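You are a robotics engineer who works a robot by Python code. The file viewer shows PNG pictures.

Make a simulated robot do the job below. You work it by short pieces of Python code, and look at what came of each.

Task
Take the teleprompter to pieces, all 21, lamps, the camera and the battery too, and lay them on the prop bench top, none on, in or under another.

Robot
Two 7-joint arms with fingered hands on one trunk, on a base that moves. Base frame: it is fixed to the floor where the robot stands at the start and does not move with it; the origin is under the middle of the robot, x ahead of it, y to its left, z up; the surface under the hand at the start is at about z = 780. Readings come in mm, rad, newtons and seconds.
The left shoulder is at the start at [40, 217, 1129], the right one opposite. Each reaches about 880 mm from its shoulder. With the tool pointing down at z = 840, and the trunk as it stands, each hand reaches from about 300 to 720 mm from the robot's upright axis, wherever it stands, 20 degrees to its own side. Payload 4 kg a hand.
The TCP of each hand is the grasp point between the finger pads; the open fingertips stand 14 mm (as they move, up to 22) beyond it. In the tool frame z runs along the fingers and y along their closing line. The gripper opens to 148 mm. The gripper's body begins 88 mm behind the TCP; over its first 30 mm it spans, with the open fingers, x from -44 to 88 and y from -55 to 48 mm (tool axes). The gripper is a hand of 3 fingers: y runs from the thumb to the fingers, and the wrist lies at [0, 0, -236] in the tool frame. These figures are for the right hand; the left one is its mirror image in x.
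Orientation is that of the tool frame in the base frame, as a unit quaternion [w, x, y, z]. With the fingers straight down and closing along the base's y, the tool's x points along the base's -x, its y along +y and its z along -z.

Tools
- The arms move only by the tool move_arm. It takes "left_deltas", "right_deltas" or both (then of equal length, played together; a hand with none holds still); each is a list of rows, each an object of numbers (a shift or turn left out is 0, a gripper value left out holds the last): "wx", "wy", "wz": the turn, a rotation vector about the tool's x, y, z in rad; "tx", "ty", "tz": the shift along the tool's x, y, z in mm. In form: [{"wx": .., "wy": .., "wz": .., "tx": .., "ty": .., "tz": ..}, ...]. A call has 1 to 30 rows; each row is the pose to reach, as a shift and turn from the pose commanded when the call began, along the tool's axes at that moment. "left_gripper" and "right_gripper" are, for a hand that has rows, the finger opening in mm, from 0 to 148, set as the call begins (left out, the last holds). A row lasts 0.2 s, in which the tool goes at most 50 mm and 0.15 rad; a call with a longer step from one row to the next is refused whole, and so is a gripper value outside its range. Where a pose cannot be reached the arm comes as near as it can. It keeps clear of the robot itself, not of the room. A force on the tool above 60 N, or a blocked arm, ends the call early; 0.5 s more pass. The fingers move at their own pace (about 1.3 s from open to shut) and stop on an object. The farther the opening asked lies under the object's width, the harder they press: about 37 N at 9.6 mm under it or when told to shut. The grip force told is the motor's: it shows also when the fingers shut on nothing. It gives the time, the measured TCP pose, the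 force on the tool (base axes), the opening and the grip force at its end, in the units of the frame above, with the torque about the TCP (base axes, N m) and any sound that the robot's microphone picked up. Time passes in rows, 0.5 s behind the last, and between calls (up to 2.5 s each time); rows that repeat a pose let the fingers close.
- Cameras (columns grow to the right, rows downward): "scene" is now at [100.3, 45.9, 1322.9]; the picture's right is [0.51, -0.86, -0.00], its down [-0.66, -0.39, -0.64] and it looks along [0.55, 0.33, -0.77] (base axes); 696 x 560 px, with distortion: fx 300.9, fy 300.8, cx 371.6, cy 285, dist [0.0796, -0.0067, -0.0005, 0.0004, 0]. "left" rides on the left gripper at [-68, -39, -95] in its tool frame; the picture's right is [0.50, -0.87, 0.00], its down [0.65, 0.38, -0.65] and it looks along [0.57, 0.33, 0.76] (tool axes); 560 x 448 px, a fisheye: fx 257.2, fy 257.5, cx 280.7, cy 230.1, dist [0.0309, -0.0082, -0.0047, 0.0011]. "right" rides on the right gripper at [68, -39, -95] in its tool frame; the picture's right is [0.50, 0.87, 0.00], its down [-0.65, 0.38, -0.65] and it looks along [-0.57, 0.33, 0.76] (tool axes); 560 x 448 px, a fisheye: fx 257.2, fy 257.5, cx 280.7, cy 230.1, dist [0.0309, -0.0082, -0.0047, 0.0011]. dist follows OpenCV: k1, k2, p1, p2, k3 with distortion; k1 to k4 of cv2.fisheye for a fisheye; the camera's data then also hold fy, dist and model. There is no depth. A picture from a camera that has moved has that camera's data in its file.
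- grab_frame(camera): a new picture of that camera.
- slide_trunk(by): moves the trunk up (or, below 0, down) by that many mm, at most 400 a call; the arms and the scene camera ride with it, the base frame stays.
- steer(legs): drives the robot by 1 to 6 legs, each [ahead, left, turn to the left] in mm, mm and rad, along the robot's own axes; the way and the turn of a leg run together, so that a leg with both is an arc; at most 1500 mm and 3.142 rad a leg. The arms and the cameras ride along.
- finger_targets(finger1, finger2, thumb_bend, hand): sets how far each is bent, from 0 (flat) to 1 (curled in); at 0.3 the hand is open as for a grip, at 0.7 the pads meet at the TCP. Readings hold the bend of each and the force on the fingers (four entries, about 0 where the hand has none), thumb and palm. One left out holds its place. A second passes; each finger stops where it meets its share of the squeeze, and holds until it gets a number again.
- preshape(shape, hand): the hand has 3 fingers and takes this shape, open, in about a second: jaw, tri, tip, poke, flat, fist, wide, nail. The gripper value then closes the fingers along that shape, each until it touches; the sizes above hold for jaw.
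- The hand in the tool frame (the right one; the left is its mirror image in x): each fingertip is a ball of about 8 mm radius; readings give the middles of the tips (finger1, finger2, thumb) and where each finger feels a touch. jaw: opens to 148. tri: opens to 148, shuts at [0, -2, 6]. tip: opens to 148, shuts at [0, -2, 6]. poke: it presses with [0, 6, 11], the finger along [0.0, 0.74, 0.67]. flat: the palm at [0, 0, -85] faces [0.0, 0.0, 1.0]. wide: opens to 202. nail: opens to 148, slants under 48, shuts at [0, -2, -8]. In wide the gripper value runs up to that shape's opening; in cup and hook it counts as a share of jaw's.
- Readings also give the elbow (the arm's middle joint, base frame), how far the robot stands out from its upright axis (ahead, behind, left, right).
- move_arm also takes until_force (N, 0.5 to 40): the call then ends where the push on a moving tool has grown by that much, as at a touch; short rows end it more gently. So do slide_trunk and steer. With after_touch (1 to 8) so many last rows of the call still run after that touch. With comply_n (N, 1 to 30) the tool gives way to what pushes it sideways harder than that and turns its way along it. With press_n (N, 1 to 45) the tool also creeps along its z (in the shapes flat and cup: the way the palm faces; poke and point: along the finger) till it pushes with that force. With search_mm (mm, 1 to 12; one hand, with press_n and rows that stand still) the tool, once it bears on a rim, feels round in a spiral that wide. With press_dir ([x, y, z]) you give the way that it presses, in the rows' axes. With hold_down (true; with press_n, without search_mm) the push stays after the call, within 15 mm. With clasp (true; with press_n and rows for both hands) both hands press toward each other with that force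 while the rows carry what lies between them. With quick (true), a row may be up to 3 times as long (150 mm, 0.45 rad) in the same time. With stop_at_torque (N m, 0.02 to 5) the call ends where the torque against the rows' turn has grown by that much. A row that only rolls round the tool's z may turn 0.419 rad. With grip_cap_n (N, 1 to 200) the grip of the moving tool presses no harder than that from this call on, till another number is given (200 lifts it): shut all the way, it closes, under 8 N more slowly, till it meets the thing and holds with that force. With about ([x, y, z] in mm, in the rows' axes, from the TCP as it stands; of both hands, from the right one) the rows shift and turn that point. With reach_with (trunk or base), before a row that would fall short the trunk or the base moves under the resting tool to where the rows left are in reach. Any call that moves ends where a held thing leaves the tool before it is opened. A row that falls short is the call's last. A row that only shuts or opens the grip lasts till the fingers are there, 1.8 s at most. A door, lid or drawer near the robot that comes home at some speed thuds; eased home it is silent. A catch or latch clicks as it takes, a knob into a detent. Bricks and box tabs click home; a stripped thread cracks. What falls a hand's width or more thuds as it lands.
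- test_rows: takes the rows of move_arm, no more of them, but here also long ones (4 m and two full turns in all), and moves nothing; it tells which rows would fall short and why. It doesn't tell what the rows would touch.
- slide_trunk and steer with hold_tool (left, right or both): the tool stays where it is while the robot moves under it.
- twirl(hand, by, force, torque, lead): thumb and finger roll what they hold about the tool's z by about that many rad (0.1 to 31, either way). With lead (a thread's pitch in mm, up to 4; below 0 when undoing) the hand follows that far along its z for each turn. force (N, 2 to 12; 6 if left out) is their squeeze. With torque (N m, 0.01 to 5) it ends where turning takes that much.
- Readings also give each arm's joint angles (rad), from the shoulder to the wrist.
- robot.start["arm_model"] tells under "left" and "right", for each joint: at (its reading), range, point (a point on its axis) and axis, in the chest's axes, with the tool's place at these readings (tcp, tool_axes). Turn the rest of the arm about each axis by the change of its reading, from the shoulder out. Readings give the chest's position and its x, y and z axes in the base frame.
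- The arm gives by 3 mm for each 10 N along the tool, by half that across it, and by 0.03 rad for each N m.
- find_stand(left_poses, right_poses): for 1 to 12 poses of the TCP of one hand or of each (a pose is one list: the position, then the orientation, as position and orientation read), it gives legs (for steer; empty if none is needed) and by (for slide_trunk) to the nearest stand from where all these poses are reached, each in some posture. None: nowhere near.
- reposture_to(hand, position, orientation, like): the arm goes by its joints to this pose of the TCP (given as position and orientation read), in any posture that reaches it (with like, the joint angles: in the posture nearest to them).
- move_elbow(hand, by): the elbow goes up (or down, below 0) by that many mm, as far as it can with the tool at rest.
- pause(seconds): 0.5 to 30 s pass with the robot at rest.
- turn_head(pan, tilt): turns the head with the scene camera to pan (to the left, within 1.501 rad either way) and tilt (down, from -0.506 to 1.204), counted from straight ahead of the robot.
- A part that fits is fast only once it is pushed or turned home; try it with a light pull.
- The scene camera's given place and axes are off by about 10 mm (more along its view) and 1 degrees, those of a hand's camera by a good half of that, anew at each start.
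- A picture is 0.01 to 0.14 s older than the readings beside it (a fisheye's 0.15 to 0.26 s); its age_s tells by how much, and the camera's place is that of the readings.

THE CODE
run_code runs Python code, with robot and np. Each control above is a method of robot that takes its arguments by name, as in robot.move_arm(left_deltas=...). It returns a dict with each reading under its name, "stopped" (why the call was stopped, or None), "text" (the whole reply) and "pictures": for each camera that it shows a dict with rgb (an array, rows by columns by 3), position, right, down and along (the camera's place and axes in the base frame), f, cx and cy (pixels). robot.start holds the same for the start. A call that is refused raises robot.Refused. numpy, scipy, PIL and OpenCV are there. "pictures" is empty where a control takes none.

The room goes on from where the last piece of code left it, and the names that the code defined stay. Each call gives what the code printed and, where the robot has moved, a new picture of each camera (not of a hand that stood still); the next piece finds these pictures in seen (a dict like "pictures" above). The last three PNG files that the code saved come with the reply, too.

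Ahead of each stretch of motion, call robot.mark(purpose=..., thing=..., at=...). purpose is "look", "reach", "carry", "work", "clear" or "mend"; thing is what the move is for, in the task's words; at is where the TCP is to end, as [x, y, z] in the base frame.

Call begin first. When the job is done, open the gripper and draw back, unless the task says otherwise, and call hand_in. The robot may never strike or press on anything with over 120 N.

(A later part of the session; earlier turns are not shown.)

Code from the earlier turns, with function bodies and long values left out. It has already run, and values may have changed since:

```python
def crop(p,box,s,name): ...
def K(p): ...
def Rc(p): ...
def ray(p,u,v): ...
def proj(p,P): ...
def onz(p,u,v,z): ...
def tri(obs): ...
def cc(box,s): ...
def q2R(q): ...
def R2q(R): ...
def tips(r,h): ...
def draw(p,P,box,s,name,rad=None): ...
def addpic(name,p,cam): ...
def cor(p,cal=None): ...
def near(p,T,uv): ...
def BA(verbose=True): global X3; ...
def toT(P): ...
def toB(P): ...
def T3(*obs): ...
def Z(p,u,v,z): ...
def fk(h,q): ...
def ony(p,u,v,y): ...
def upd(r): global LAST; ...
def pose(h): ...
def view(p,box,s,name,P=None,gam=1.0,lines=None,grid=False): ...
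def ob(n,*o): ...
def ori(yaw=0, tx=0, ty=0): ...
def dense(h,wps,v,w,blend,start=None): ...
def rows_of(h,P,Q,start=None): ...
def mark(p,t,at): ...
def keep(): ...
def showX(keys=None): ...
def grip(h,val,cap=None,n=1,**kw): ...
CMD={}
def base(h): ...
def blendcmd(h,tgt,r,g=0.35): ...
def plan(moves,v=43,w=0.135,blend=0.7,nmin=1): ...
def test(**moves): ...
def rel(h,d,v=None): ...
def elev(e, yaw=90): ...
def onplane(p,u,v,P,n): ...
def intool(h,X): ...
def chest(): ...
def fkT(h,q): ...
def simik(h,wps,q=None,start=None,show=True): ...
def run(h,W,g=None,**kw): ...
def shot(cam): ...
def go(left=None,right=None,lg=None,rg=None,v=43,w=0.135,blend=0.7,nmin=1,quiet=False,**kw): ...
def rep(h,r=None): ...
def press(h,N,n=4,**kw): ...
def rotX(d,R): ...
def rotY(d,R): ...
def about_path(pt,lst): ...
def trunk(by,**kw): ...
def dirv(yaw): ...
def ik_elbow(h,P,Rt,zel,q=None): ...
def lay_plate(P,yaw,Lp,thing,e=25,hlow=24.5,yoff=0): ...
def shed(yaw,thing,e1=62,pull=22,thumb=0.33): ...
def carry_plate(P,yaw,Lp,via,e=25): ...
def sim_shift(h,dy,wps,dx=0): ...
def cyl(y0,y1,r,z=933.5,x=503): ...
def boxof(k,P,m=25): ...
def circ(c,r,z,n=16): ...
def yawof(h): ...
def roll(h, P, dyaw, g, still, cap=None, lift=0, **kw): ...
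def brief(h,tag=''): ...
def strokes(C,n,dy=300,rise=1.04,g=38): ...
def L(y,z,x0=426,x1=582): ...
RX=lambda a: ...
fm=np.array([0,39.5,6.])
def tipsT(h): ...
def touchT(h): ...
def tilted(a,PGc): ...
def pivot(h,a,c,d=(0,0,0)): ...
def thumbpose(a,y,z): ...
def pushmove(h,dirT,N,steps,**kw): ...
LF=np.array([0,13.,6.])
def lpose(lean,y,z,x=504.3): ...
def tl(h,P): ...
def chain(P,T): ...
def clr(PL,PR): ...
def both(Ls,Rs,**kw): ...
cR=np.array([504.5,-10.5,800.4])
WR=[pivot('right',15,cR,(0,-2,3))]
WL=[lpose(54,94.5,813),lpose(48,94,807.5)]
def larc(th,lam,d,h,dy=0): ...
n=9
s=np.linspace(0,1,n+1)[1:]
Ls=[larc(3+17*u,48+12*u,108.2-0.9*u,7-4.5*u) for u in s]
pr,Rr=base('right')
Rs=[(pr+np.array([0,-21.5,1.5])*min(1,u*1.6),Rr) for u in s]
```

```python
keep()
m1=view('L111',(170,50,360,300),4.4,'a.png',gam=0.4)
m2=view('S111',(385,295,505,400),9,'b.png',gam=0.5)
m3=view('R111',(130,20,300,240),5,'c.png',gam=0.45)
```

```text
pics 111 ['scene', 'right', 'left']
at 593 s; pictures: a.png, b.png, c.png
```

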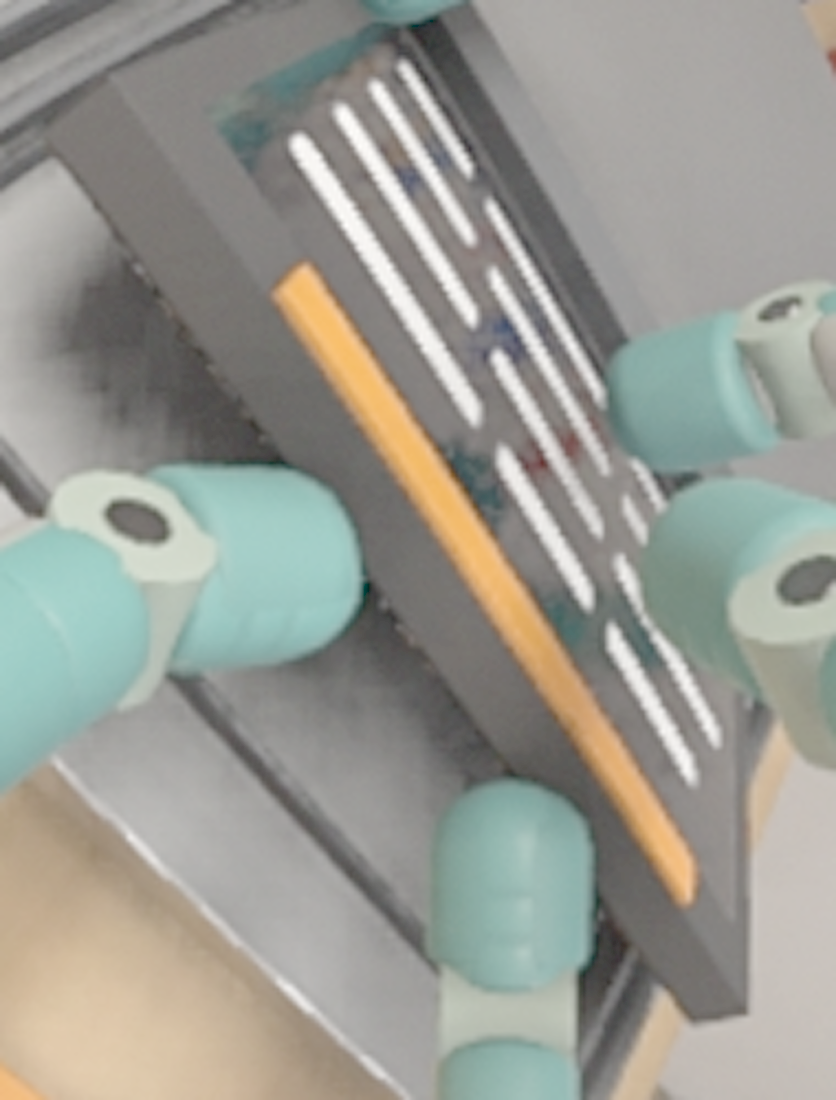

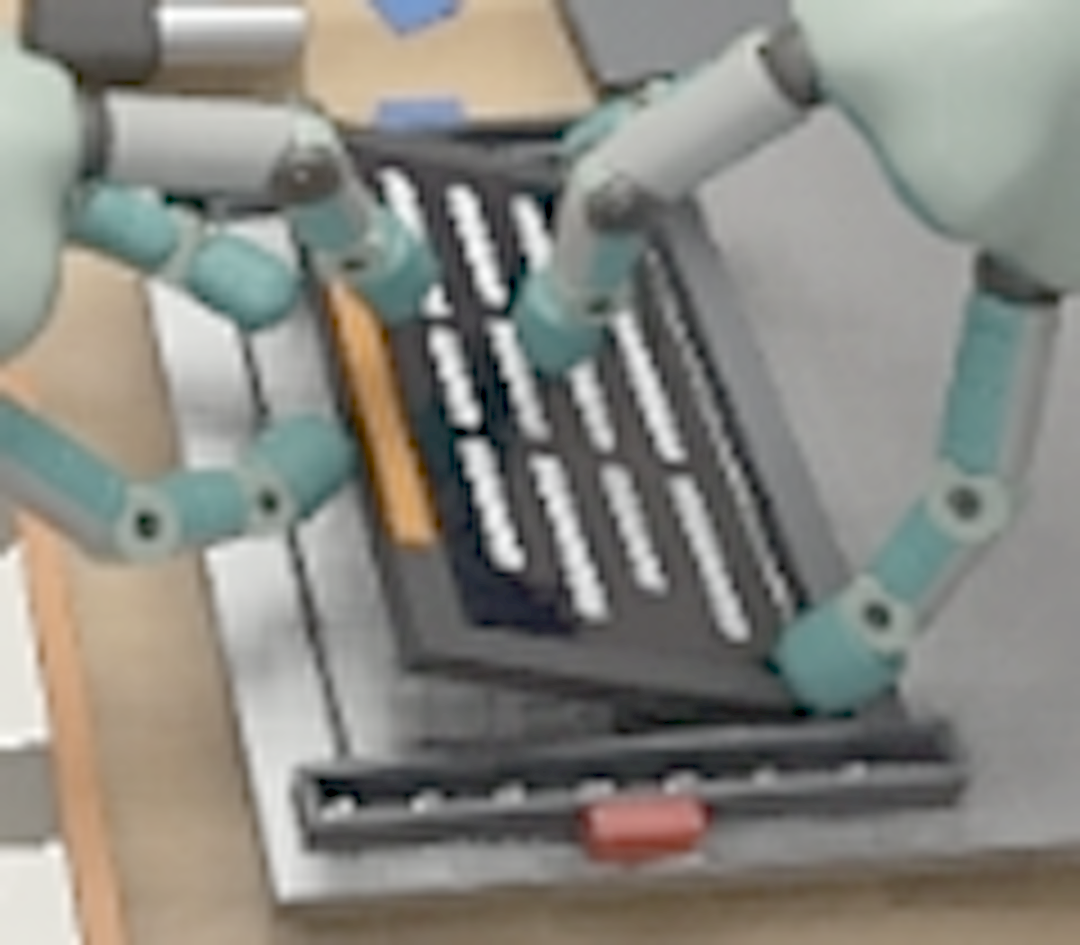

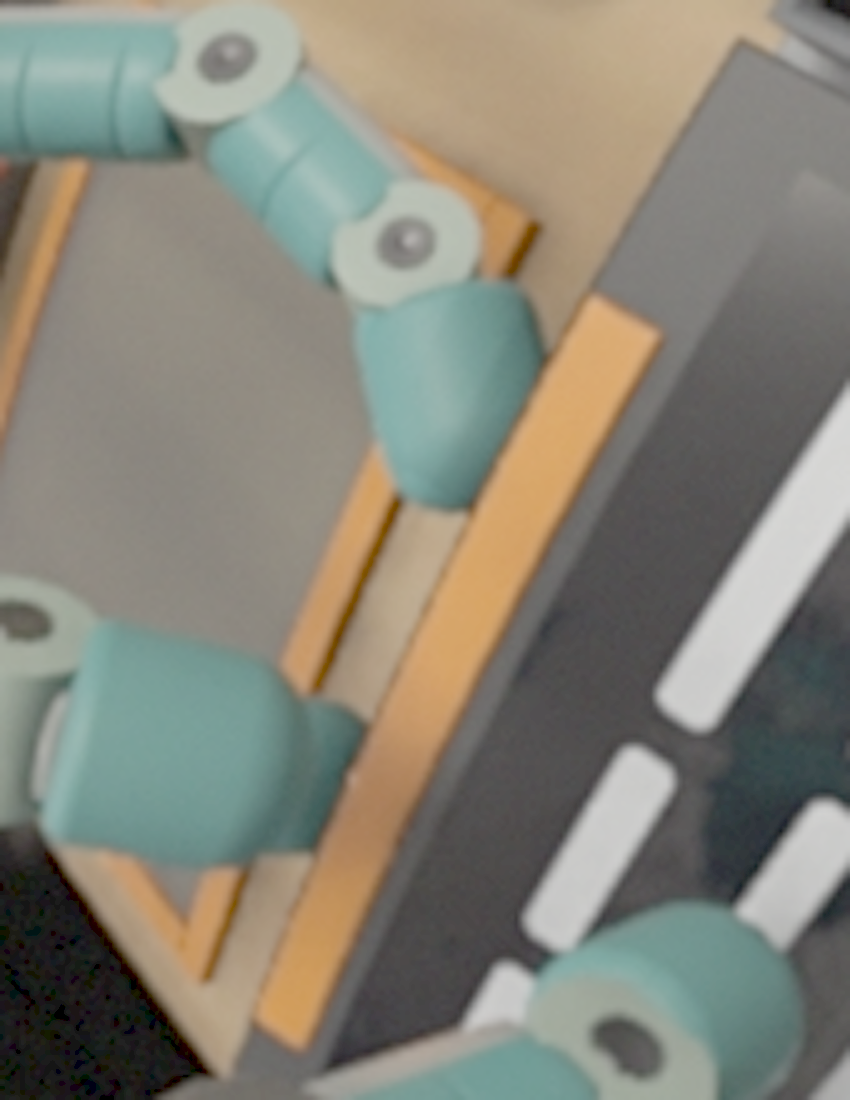

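```python
pl,Rl=base('left'); cl=pl+Rl@LF; print(cl)
pr,Rr=base('right')
n=7; s=np.linspace(0,1,n+1)[1:]
Ls=[lpose(60+12*min(1,u*1.4),cl[1]-1.0*min(1,u*1.4),cl[2]) for u in s]
Rs=[(pr+np.array([0,15*max(0,u-0.2)/0.8,-5*min(1,u*2.5)]),Rr) for u in s]
simik('left',[Ls[-1]])
r=both(Ls,Rs)
```

```text
[504.3  75.9 833.8]
err 0.0 q [0.83, 0.29, -1.18, 1.51, -1.56, 0.73, -1.17] margin [1.98, 0.69, 1.24, 0.94, 1.06, 2.08, 1.83] elbow [347.8 532.2 923.2] minY 529 minZ 923
left p [507.4  85.1 846.7] z [-0.0, -0.95, -0.31] F [ 0.5 11.4  0.4] T [0.14, 0.01, -0.25] open 35.5 grip 0.1 stop 
   elbow [348.5 538.  923.8] q [0.83, 0.31, -1.18, 1.53, -1.56, 0.74, -1.16] ff [0.7, 11.2, 0.1, 0.0, 0.1, 0.0] t 595.2 out [570.0, 276.0, 375.0, 585.0]
   >> left_touch: [[-19.9, 14.1, 15.2], [22.5, 12.0, 14.5], -]
      [[530.4, 82.6, 835.3], [485.6, 84.2, 829.3], [507.8, 71.0, 869.2]] [[527.3, 75.1, 828.6], [484.9, 75.2, 830.7], None]
right p [508.1  14.1 842.5] z [0.0, 0.59, -0.81] F [  2.1 -11.1  21.9] T [-1.16, 0.24, 0.22] open 70.4 grip 12.5 stop 
   elbow [ 268.4 -270.4 1056.1] q [1.06, 1.01, -1.22, 1.71, -1.7, 1.36, -1.43] ff [10.4, 14.0, 0.1, 0.1, 0.0, 0.1] t 595.2 out [570.0, 276.0, 375.0, 585.0]
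   >> right_touch: [[70.4, 43.4, 10.2], [-79.4, 54.0, 5.7], -]
      [[578.9, -16.5, 814.6], [434.5, -25.1, 813.9], [508.2, 24.3, 842.2]] [[578.6, -15.1, 808.9], [428.8, -26.1, 806.0], None]
at 595 s; pictures: scene, right, left
```

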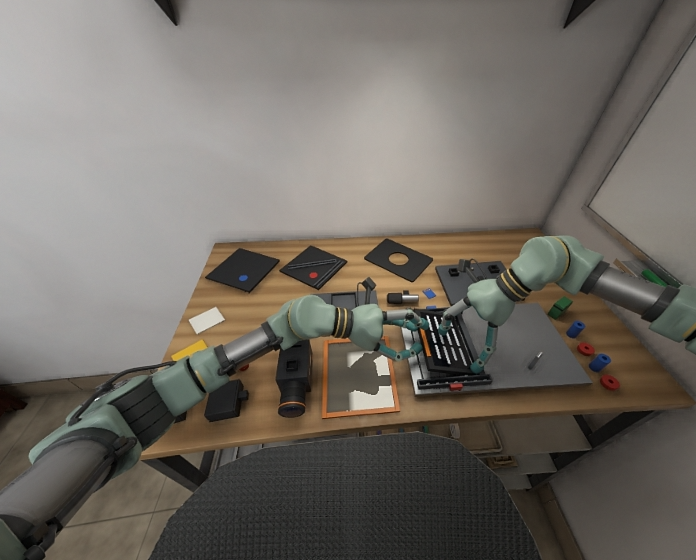

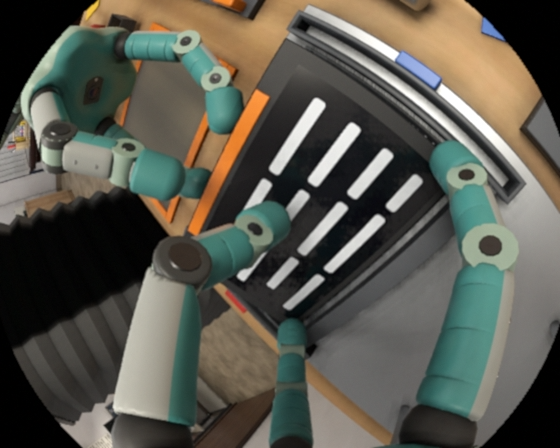

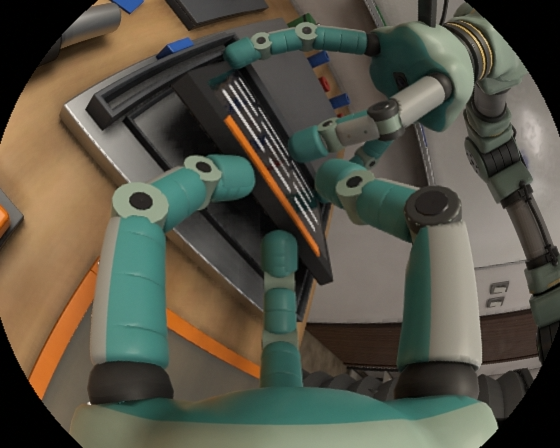

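```python
keep()
pl,Rl=base('left'); cl=pl+Rl@LF
pr,Rr=base('right'); cR=pr+Rr@fm+[0,-5,0]; print(cl,cR)
n=7; s=np.linspace(0,1,n+1)[1:]
Ls=[lpose(72,cl[1]+2.5*u,cl[2]+0.5*u) for u in s]
Rs=[pivot('right',12*u,cR,(0,9*u,2*u)) for u in s]
simik('right',[Rs[-1]])
r=both(Ls,Rs)
```

```text
pics 112 ['scene', 'right', 'left']
[504.3  74.9 833.8] [504.5 -11.9 803.1]
err 0.0 q [0.91, 1.0, -1.12, 1.6, -1.44, 1.3, -1.66] margin [1.95, 1.39, 1.36, 0.82, 1.19, 1.53, 1.35] elbow [ 252.9 -272.7 1030.5] minY -273 minZ 1030
left p [506.5  85.7 846.2] z [-0.0, -0.95, -0.32] F [-0.3 12.1  0.3] T [0.21, 0.0, -0.19] open 35.7 grip 0.0 stop 
   elbow [347.7 541.2 923.9] q [0.83, 0.31, -1.18, 1.53, -1.55, 0.74, -1.18] ff [1.2, 9.7, 0.0, 0.0, 0.1, 0.1] t 597.3 out [572.0, 276.0, 376.0, 590.0]
   >> left_touch: [[-22.4, 10.7, 14.5], [23.3, 12.1, 15.6], -]
      [[528.0, 84.0, 832.3], [483.5, 84.4, 831.9], [506.9, 71.5, 868.7]] [[528.9, 75.2, 831.5], [483.2, 74.8, 829.7], None]
right p [508.2   9.8 851.2] z [-0.01, 0.73, -0.68] F [  4.2 -19.   21.4] T [-1.56, 0.45, 0.51] open 72.0 grip 14.2 stop 
   elbow [ 256.9 -274.6 1044.9] q [0.97, 1.02, -1.13, 1.61, -1.49, 1.35, -1.64] ff [9.4, 18.8, 0.0, 0.1, 0.0, 0.1] t 597.3 out [572.0, 276.0, 376.0, 590.0]
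   >> right_touch: [[70.5, 46.8, 10.7], [-80.2, 57.3, 4.0], -]
      [[578.4, -16.1, 815.4], [432.5, -26.3, 814.8], [508.2, 19.9, 852.9]] [[578.8, -13.8, 809.6], [428.2, -27.0, 806.7], None]
at 597 s; pictures: scene, right
```

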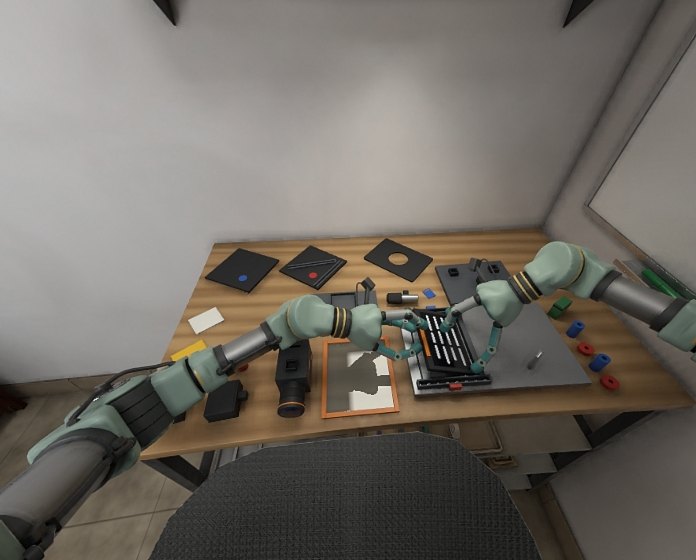

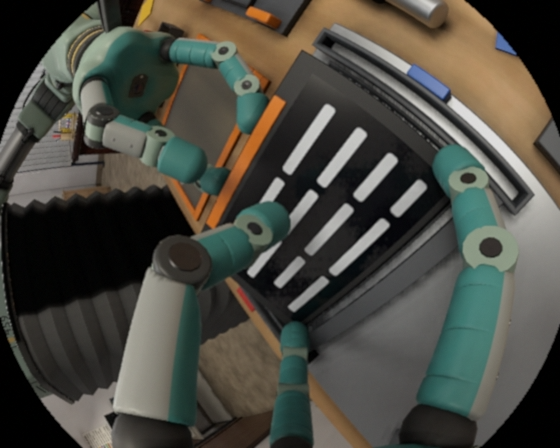

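```python
keep()
def slide(dl,dr,n=5,dzl=0,dzr=0):
    pl,Rl=base('left'); pr,Rr=base('right'); s=np.linspace(0,1,n+1)[1:]
    return both([(pl+np.array([0,dl,dzl])*u,Rl) for u in s],[(pr+np.array([0,dr,dzr])*u,Rr) for u in s])
r=slide(5,5,n=4,dzr=1)
```

```text
pics 113 ['scene', 'right', 'left']
left p [506.3  88.7 846.6] z [-0.0, -0.95, -0.32] F [-0.1  9.5 -0.2] T [0.18, -0.01, -0.19] open 36.2 grip 0.1 stop 
   elbow [346.9 544.5 924.6] q [0.83, 0.32, -1.18, 1.54, -1.55, 0.74, -1.18] ff [1.5, 7.8, 0.1, 0.1, 0.0, 0.0] t 598.6 out [572.0, 276.0, 380.0, 588.0]
   >> left_touch: [[-21.8, 11.8, 14.7], [24.5, 10.7, 14.0], -]
      [[529.2, 87.0, 832.6], [482.2, 87.4, 830.6], [506.7, 74.6, 869.1]] [[528.1, 78.4, 830.8], [481.8, 78.9, 832.0], None]
right p [509.2  16.4 850.9] z [-0.01, 0.73, -0.68] F [  5.7 -20.5  21. ] T [-1.59, 0.49, 0.65] open 72.2 grip 13.6 stop 
   elbow [ 258.2 -272.8 1043. ] q [0.97, 1.01, -1.13, 1.62, -1.49, 1.34, -1.62] ff [8.3, 18.9, 0.0, 0.1, 0.0, 0.0] t 598.6 out [572.0, 276.0, 380.0, 588.0]
   >> right_touch: [[69.8, 45.9, 9.8], [-80.3, 59.5, 3.6], -]
      [[579.5, -9.1, 815.0], [433.2, -22.2, 814.1], [509.2, 26.5, 852.6]] [[579.2, -6.8, 810.4], [429.3, -22.6, 805.2], None]
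at 599 s; pictures: scene, right, left
```

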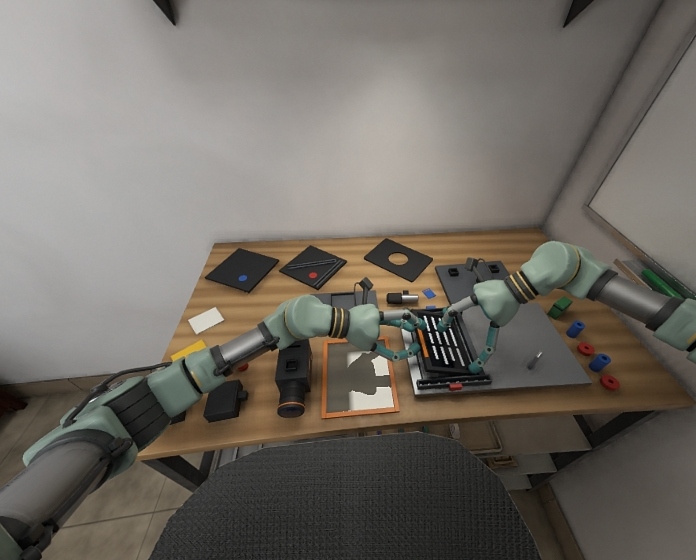

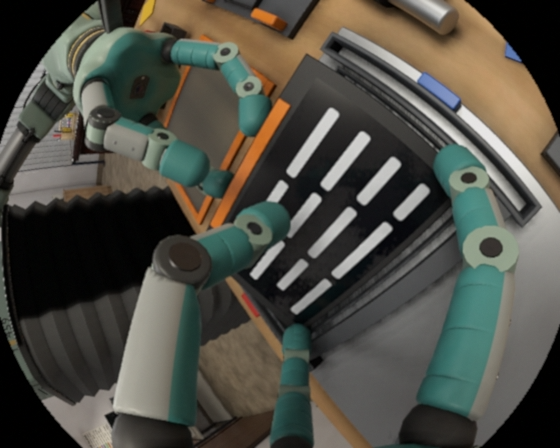

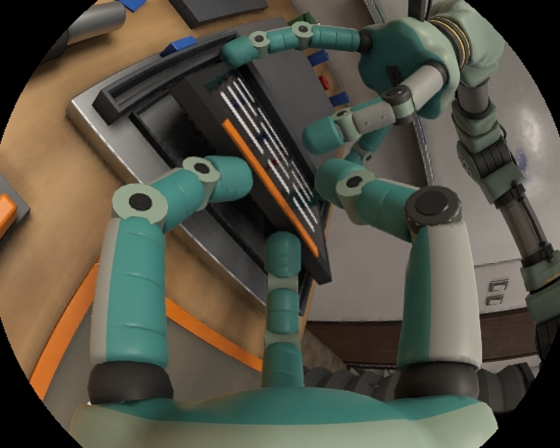

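```python
keep()
r=slide(20,22,n=7)
```

```text
pics 114 ['scene', 'right', 'left']
left p [507.4 108.4 848.1] z [-0.0, -0.95, -0.31] F [-1.  10.   0.4] T [0.14, 0.01, -0.2] open 35.4 grip 0.0 stop 
   elbow [342.2 557.7 926.4] q [0.82, 0.37, -1.16, 1.56, -1.52, 0.76, -1.21] ff [0.0, 9.5, 0.0, 0.1, 0.0, 0.0] t 600.7 out [572.0, 276.0, 396.0, 583.0]
   >> left_touch: [-, [22.7, 9.3, 15.4], -]
      [[529.4, 106.1, 834.0], [485.4, 106.6, 833.0], [507.8, 94.3, 870.6]] [None, [484.8, 96.8, 834.3], None]
right p [509.7  37.8 850.5] z [-0.01, 0.73, -0.68] F [  3.5 -19.7  19.1] T [-1.56, 0.42, 0.69] open 72.5 grip 12.4 stop 
   elbow [ 264.7 -267.6 1039.9] q [0.97, 0.99, -1.14, 1.66, -1.52, 1.3, -1.54] ff [8.2, 17.4, 0.0, 0.0, 0.1, 0.0] t 600.7 out [572.0, 276.0, 396.0, 583.0]
   >> right_touch: [[70.8, 46.4, 8.6], [-81.5, 60.1, 2.9], -]
      [[580.7, 13.0, 815.5], [433.2, -1.7, 813.1], [509.7, 47.8, 852.2]] [[580.8, 13.1, 810.9], [428.7, -2.1, 804.5], None]
at 601 s; pictures: scene, right, left
```

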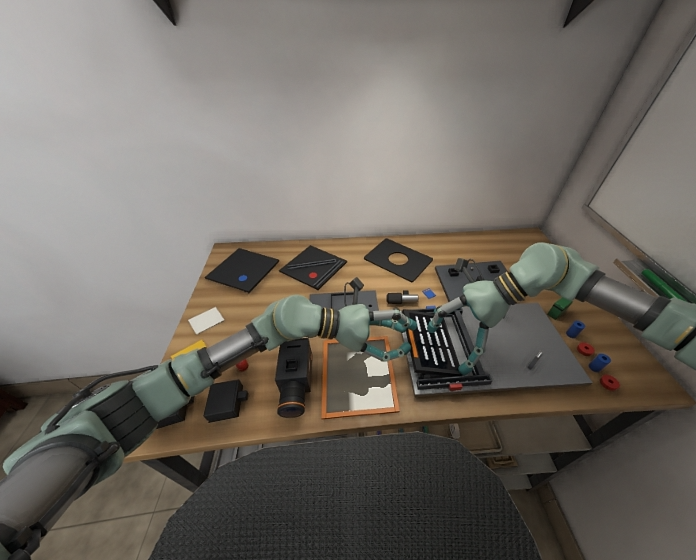

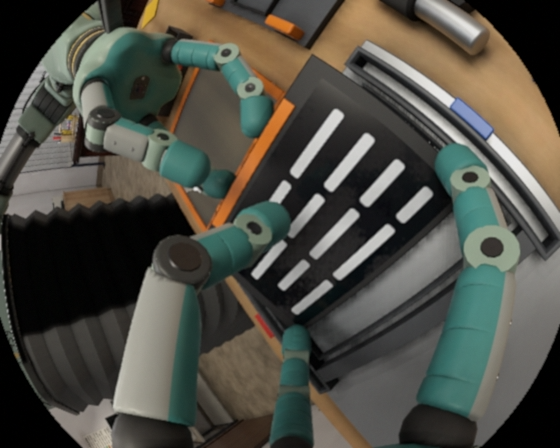

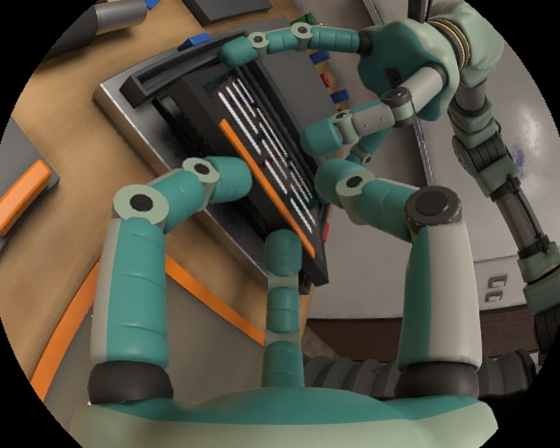

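```python
keep()
pl,Rl=base('left'); cl=pl+Rl@LF; print(cl)
piv=np.array([0.5,794.8]); v=cl[1:]-piv; rad=np.linalg.norm(v); a0=np.arctan2(v[1],v[0]); print(rad,np.degrees(a0))
n=9; s=np.linspace(0,1,n+1)[1:]; s=np.sin(s*np.pi/2)**1.2
a1=np.radians(5.2)
Ls=[lpose(72-17*u,piv[0]+(rad-0.3*u)*np.cos(a0+(a1-a0)*u),piv[1]+rad*np.sin(a0+(a1-a0)*u)+2.2*u) for u in s]
pr,Rr=base('right'); Rs=[(pr+np.array([0,-9,1.5])*min(1,2*u),Rr) for u in s]
print(Ls[-1][0]+Ls[-1][1]@LF)
mark('work','tablet',Ls[-1][0])
r=both(Ls,Rs)
```

```text
pics 115 ['scene', 'right', 'left']
[504.3 102.4 834.3]
109.28105540654546 21.216465704834583
[504.3 109.  806.9]
left p [507.1 109.2 821.2] z [-0.0, -0.82, -0.57] F [1.3 8.4 2.8] T [0.11, 0.05, -0.17] open 35.0 grip 0.2 stop 
   elbow [381.7 553.3 971.3] q [1.0, 0.35, -1.36, 1.6, -1.83, 0.82, -0.83] ff [0.0, 7.8, 0.1, 0.0, 0.0, 0.0] t 603.0 out [570.0, 276.0, 383.0, 584.0]
   >> left_touch: [-, [25.7, 9.5, 15.0], -]
      [[529.1, 111.1, 807.0], [484.9, 112.3, 806.0], [507.5, 89.3, 838.7]] [None, [481.4, 102.5, 804.7], None]
right p [508.   35.8 847.9] z [-0.01, 0.75, -0.66] F [ 1.5 -8.8 12.8] T [-0.66, 0.37, 0.54] open 70.5 grip 8.4 stop 
   elbow [ 260.4 -270.4 1033.7] q [0.95, 0.99, -1.13, 1.64, -1.48, 1.3, -1.59] ff [3.7, 12.6, 0.0, 0.0, 0.1, 0.0] t 603.0 out [570.0, 276.0, 383.0, 584.0]
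   >> right_touch: [[72.2, 45.0, 9.3], [-78.9, 53.8, 2.7], -]
      [[578.7, 14.8, 815.3], [430.2, 0.7, 812.8], [507.9, 45.8, 849.9]] [[580.3, 13.9, 807.8], [429.4, 1.1, 806.1], None]
at 603 s; pictures: scene, right, left
```

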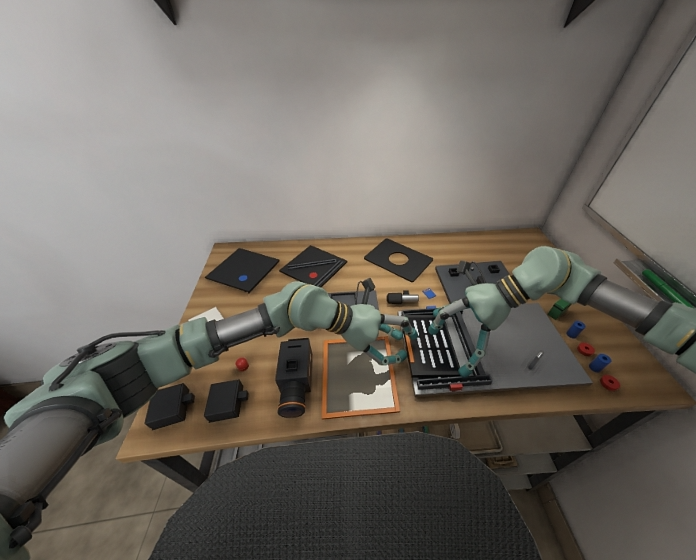

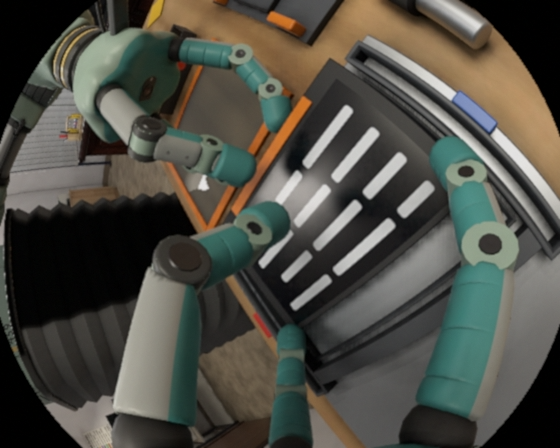

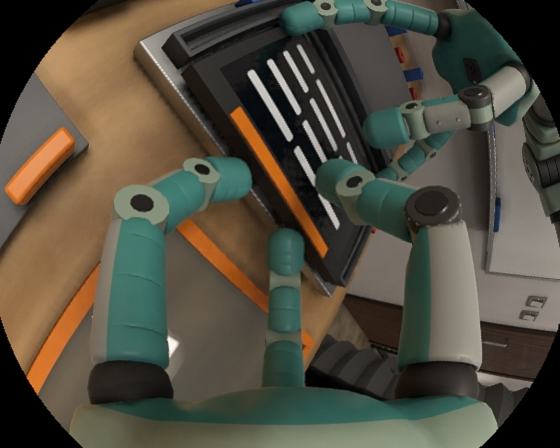

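```python
keep()
Rt=RX(4.8)
for sg in (-1,1):
    W=[lpose(50,135,850),((500,160,915),RX(-15)@ori(sg*60)),((504,70,900),Rt@ori(sg*120)),((504,32,860),Rt@ori(sg*179.9)),((504,32,812),Rt@ori(sg*179.9))]
    q,_,_,_=simik('left',W)
    simik('left',[((504,40,880),Rt@ori(sg*179.9)),((600,250,900),ori(sg*120)),((646,420,850),ori(sg*90)),((646,420,795),ori(sg*90))],q=q,start=W[-1])
m1=view('R116',(170,20,500,370),3.2,'a.png',gam=0.45)
m2=view('S116',(385,295,505,400),9,'b.png',gam=0.5)
m3=view('L116',(150,0,400,310),3.5,'c.png',gam=0.45)
```

```text
pics 116 ['scene', 'right', 'left']
err 85.8 q [2.0, -0.4, -2.54, 1.49, -1.28, 0.59, -2.94] margin [0.88, 0.0, 0.02, 0.83, 0.96, 1.22, 0.07] elbow [ 383.5  292.7 1271.9] minY 291 minZ 972
err 85.4 q [1.6, 0.33, -2.17, 1.07, -1.58, 1.28, -2.85] margin [0.84, 0.0, 0.03, 0.88, 1.02, 1.38, 0.04] elbow [ 428.9  547.4 1151.9] minY 291 minZ 1152
err 30.4 q [1.42, -0.37, -1.68, 0.91, -2.22, 1.85, 2.28] margin [1.44, 0.04, 0.88, 0.71, 0.29, 0.75, 0.71] elbow [ 400.2  292.9 1102.4] minY 293 minZ 972
err 30.1 q [1.45, 0.4, -1.8, 1.07, -1.98, 1.52, 0.24] margin [1.37, 0.04, 0.77, 0.88, 0.63, 0.95, 0.67] elbow [ 420.6  565.1 1109.3] minY 293 minZ 1103
at 603 s; pictures: a.png, b.png, c.png
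```

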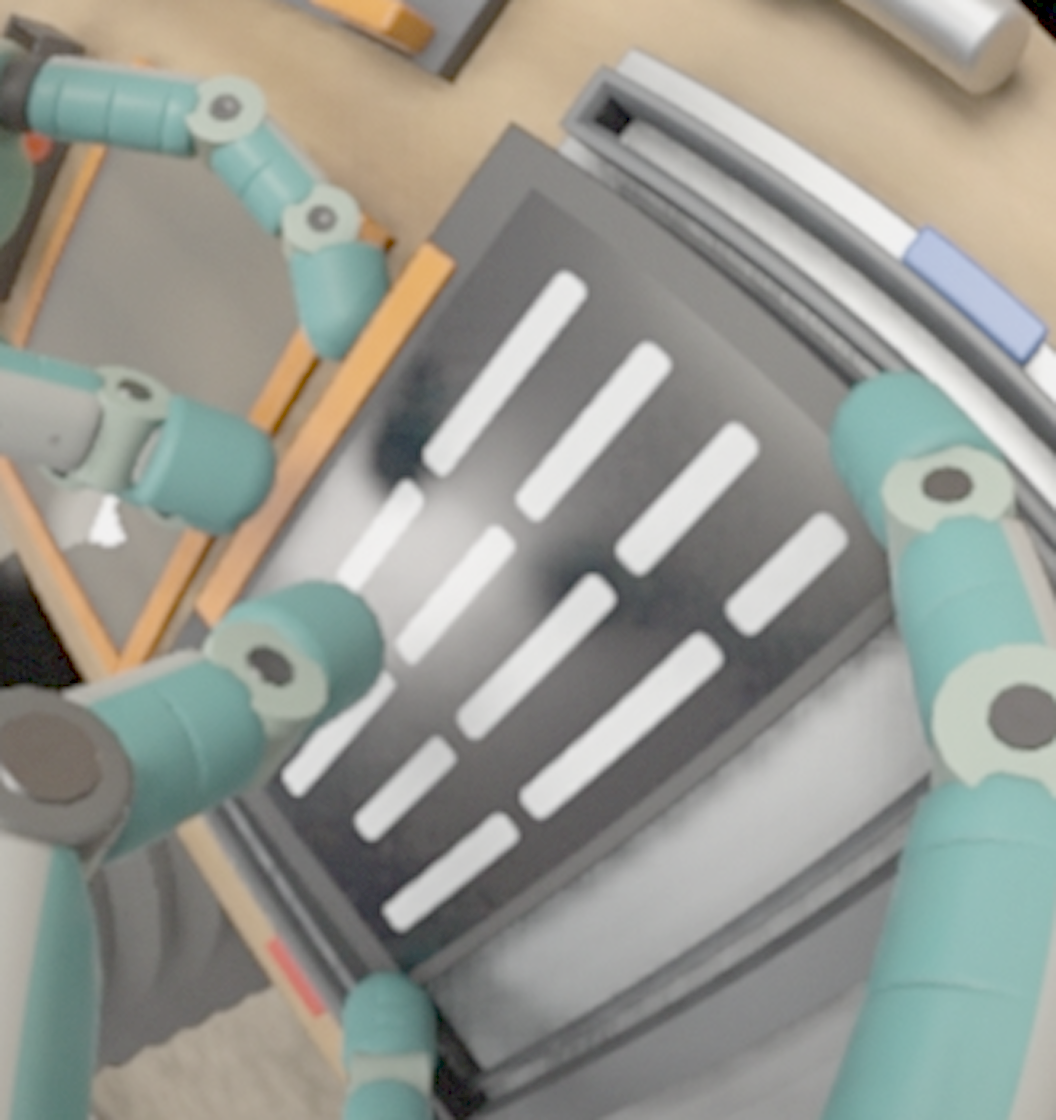

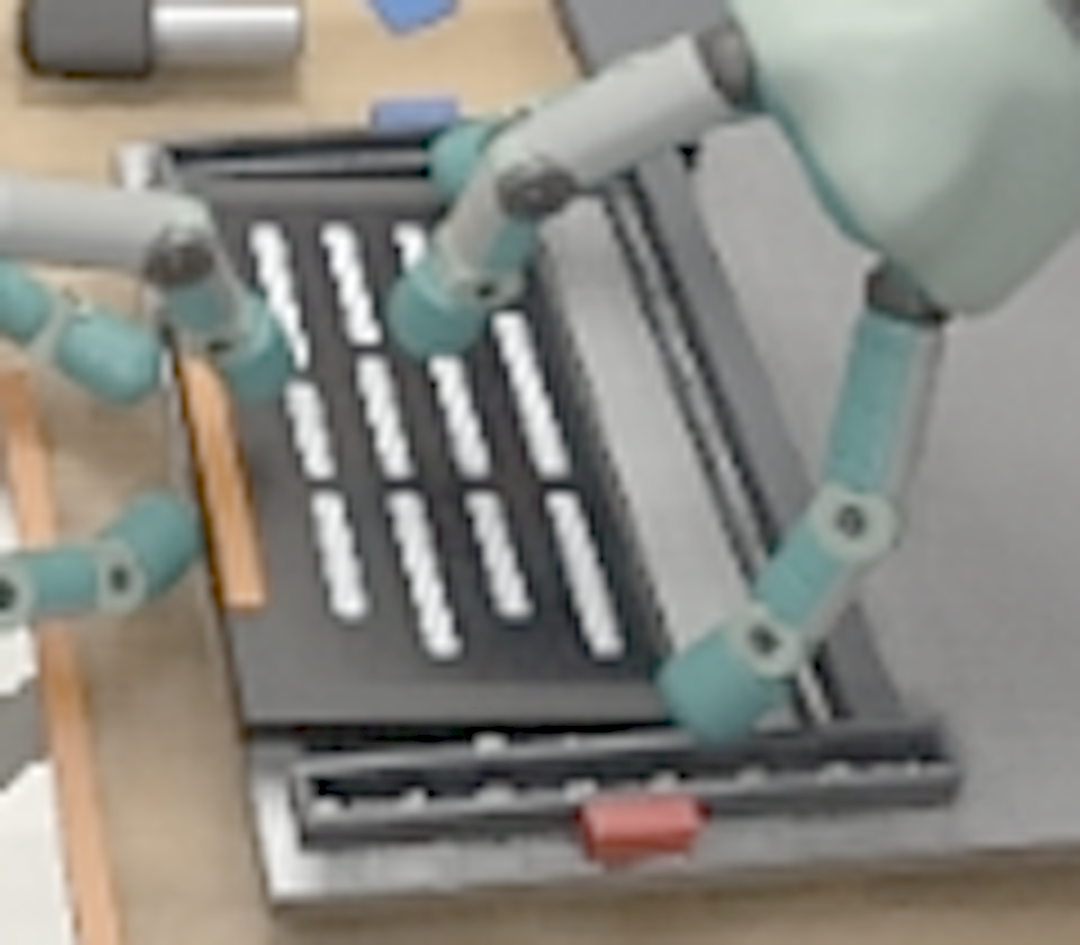

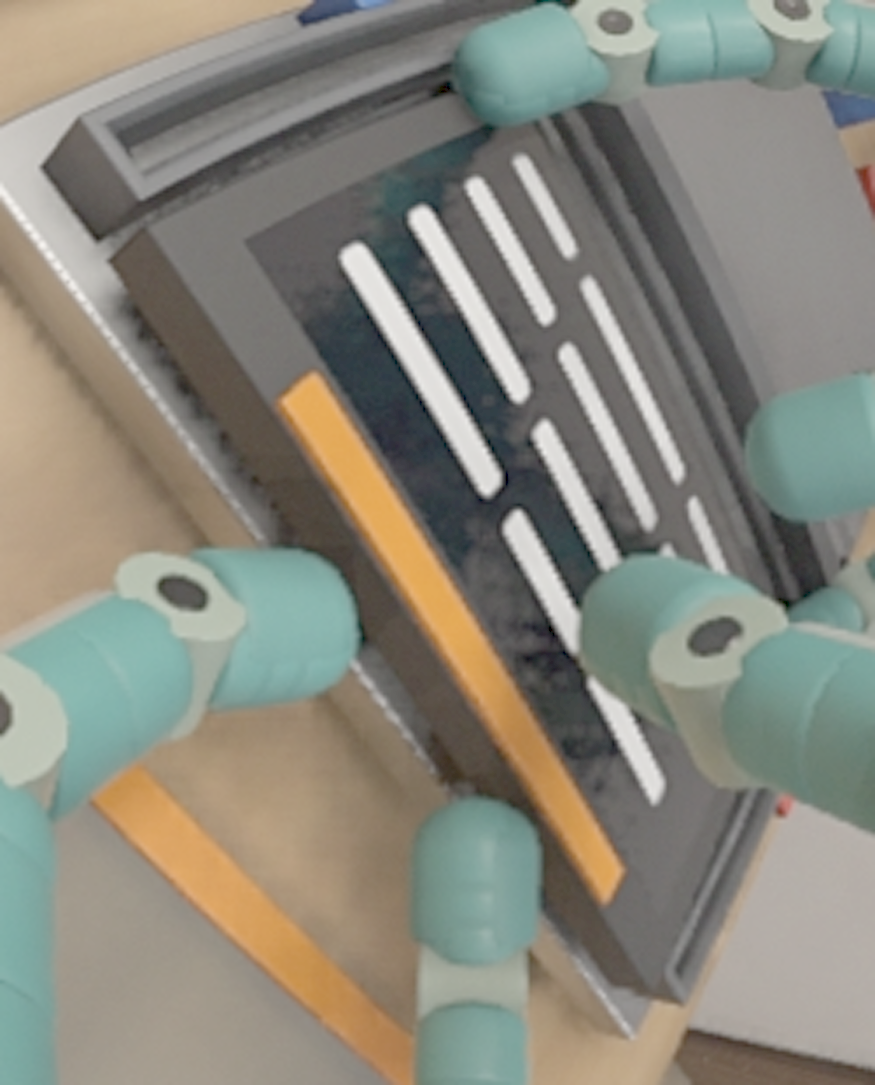

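```python
for uv in ((315,320),(200,292),(110,260),(340,385),(385,368),(420,375)): print(uv,Z('R60',*uv,0))
print([Z('S116',*uv,0) for uv in ((10,398),(20,405),(130,385),(5,550))])
mark('clear','tablet',(440,400,1000))
pr,Rr=base('right'); pl,Rl=base('left')
r=both([(pl+np.array([0,y,0]),Rl) for y in (2.5,6,12,20)],[(pr+np.array([0,y,z]),Rr) for y,z in ((-3,0.5),(-6,1.5),(-8,2.5),(-8.5,3.5))])
```

```text
(315, 320) [-566.2 1650.3    0. ]
(200, 292) [ 310.9 1737.1    0. ]
(110, 260) [ 963.4 1775.7    0. ]
(340, 385) [-2022.7  3059.7     0. ]
(385, 368) [-2151.9  2322.6     0. ]
(420, 375) [-3224.5  2491.2     0. ]
[array([ 937.2, 1678.2,    0. ]), array([ 899.2, 1619.6,    0. ]), array([ 936.9, 1231.6,    0. ]), array([ 406.7, 1342.7,    0. ])]
left p [505.  125.6 819.9] z [-0.0, -0.82, -0.57] F [-0.1 -0.4  0.1] T [0.0, 0.01, 0.0] open 35.4 grip 0.1 stop 
   elbow [373.6 568.7 970.4] q [1.0, 0.39, -1.36, 1.63, -1.81, 0.82, -0.84] ff [0.0, 0.1, 0.1, 0.0, 0.0, 0.0] t 604.5 out [568.0, 276.0, 397.0, 587.0]
      [[527.2, 128.6, 806.3], [482.1, 128.6, 806.0], [505.4, 105.8, 837.5]] []
right p [505.4  30.7 846.9] z [-0.01, 0.76, -0.65] F [ 2.1 -0.9  3.2] T [-0.14, 0.12, 0.29] open 71.3 grip 5.3 stop 
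   elbow [ 253.1 -272.5 1035.4] q [0.93, 1.0, -1.11, 1.64, -1.46, 1.29, -1.61] ff [3.3, 6.7, 0.0, 0.0, 0.0, 0.0] t 604.5 out [568.0, 276.0, 397.0, 587.0]
   >> right_touch: [[75.4, 44.9, 11.5], [-77.9, 50.8, 4.6], -]
      [[578.5, 10.2, 814.5], [429.8, 0.6, 812.6], [505.5, 40.7, 849.1]] [[581.0, 11.1, 805.2], [427.8, 0.7, 805.2], None]
at 604 s; pictures: scene, right, left
```

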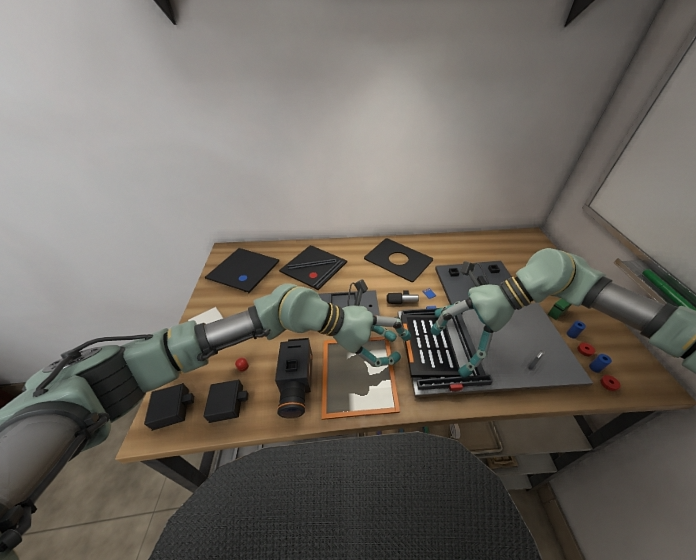

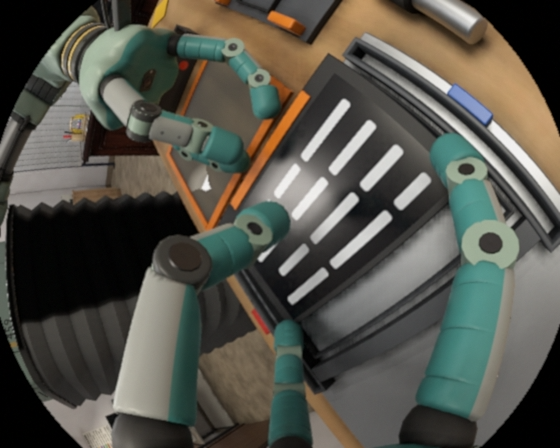

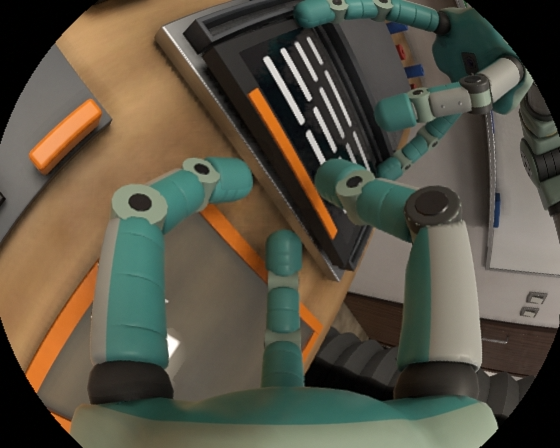

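```python
keep()
PT=np.array([504.3,31,875.])
WL=[lpose(52,175,850),((475,330,960),RX(-28)@ori(0)),((437,480,1000),RX(-12)@ori(0))]
pr,Rr=base('right')
WR=[(pr+[0,0,28],Rr),(PT+[0,0,8],RX(22)@ori(180)),(PT,RX(4.8)@ori(180))]
simik('left',WL); simik('right',WR)
mark('reach','tablet',(504,31,812))
try:
    r=go(left=WL,right=WR,rg=166,grip_cap_n=14); print(r['right_shape'],r['right_fingertips'])
except robot.Refused as e: print('refused',e)
```

```text
pics 117 ['scene', 'right', 'left']
err 0.0 q [1.78, 1.06, -1.57, 2.11, -1.85, 1.79, -1.06] margin [1.19, 0.8, 0.99, 0.4, 1.01, 1.07, 1.94] elbow [ 277.2  756.  1198.4] minY 566 minZ 973
err 0.0 q [1.43, 0.79, -1.52, 1.88, -2.2, 1.79, -1.04] margin [1.54, 1.19, 1.05, 0.63, 0.66, 1.07, 1.4] elbow [ 348.3 -220.3 1117. ] minY -276 minZ 1031
left p [437.1 480.1 996.2] z [-0.0, -0.21, -0.98] F [ 0.7 -1.4 -0.7] T [-0.01, 0.03, -0.02] open 35.4 grip 0.0 stop 
   elbow [ 276.3  761.1 1193.3] q [1.76, 1.06, -1.55, 2.13, -1.86, 1.79, -1.05] ff [0.1, 0.0, 0.1, 0.1, 0.0, 0.0] t 608.3 out [566.0, 276.0, 587.0, 526.0]
right p [505.9  29.5 874. ] z [0.01, 0.08, -1.0] F [0.8 1.1 0.1] T [0.01, 0.02, -0.01] open 167.1 grip 0.1 stop 
   elbow [ 343.7 -221.1 1121.5] q [1.43, 0.81, -1.51, 1.9, -2.2, 1.79, -1.05] ff [0.0, 0.0, 0.0, 0.0, 0.1, 0.1] t 608.3 out [566.0, 276.0, 587.0, 526.0]
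wide [[78.7, 46.1, 0.8], [-79.4, 45.6, 0.0], [0.3, -90.7, 1.1]]
at 608 s; pictures: scene, right, left
```

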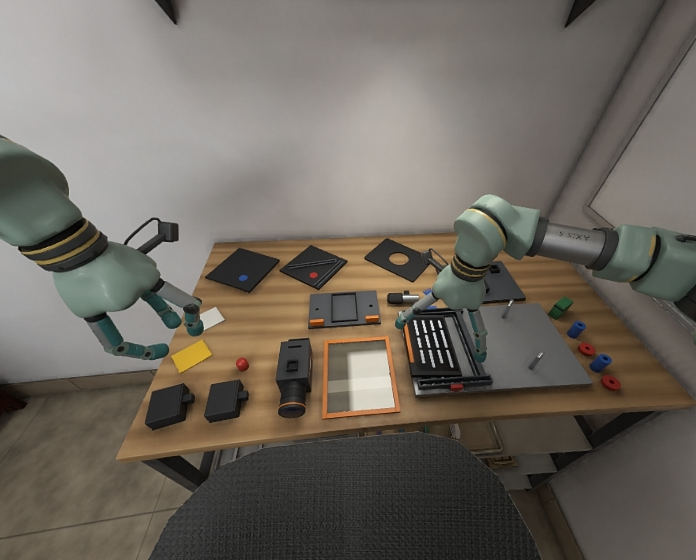

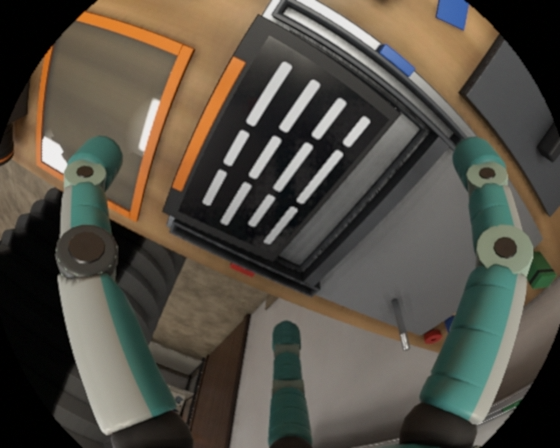

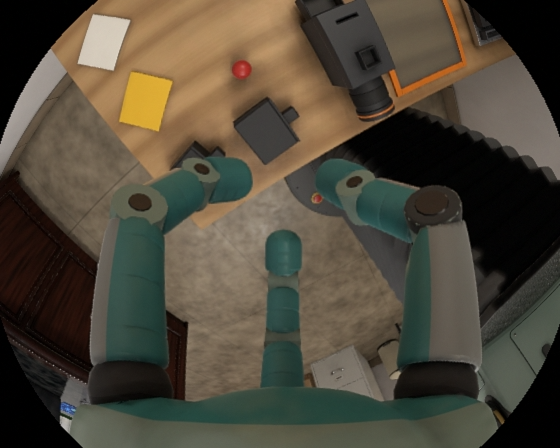

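```python
keep()
m1=view('R118',(155,0,445,295),3.8,'a.png',gam=0.4)
m2=view('S118',(395,295,505,400),9,'b.png',gam=0.45)
```

```text
pics 118 ['scene', 'right', 'left']
at 608 s; pictures: a.png, b.png
```

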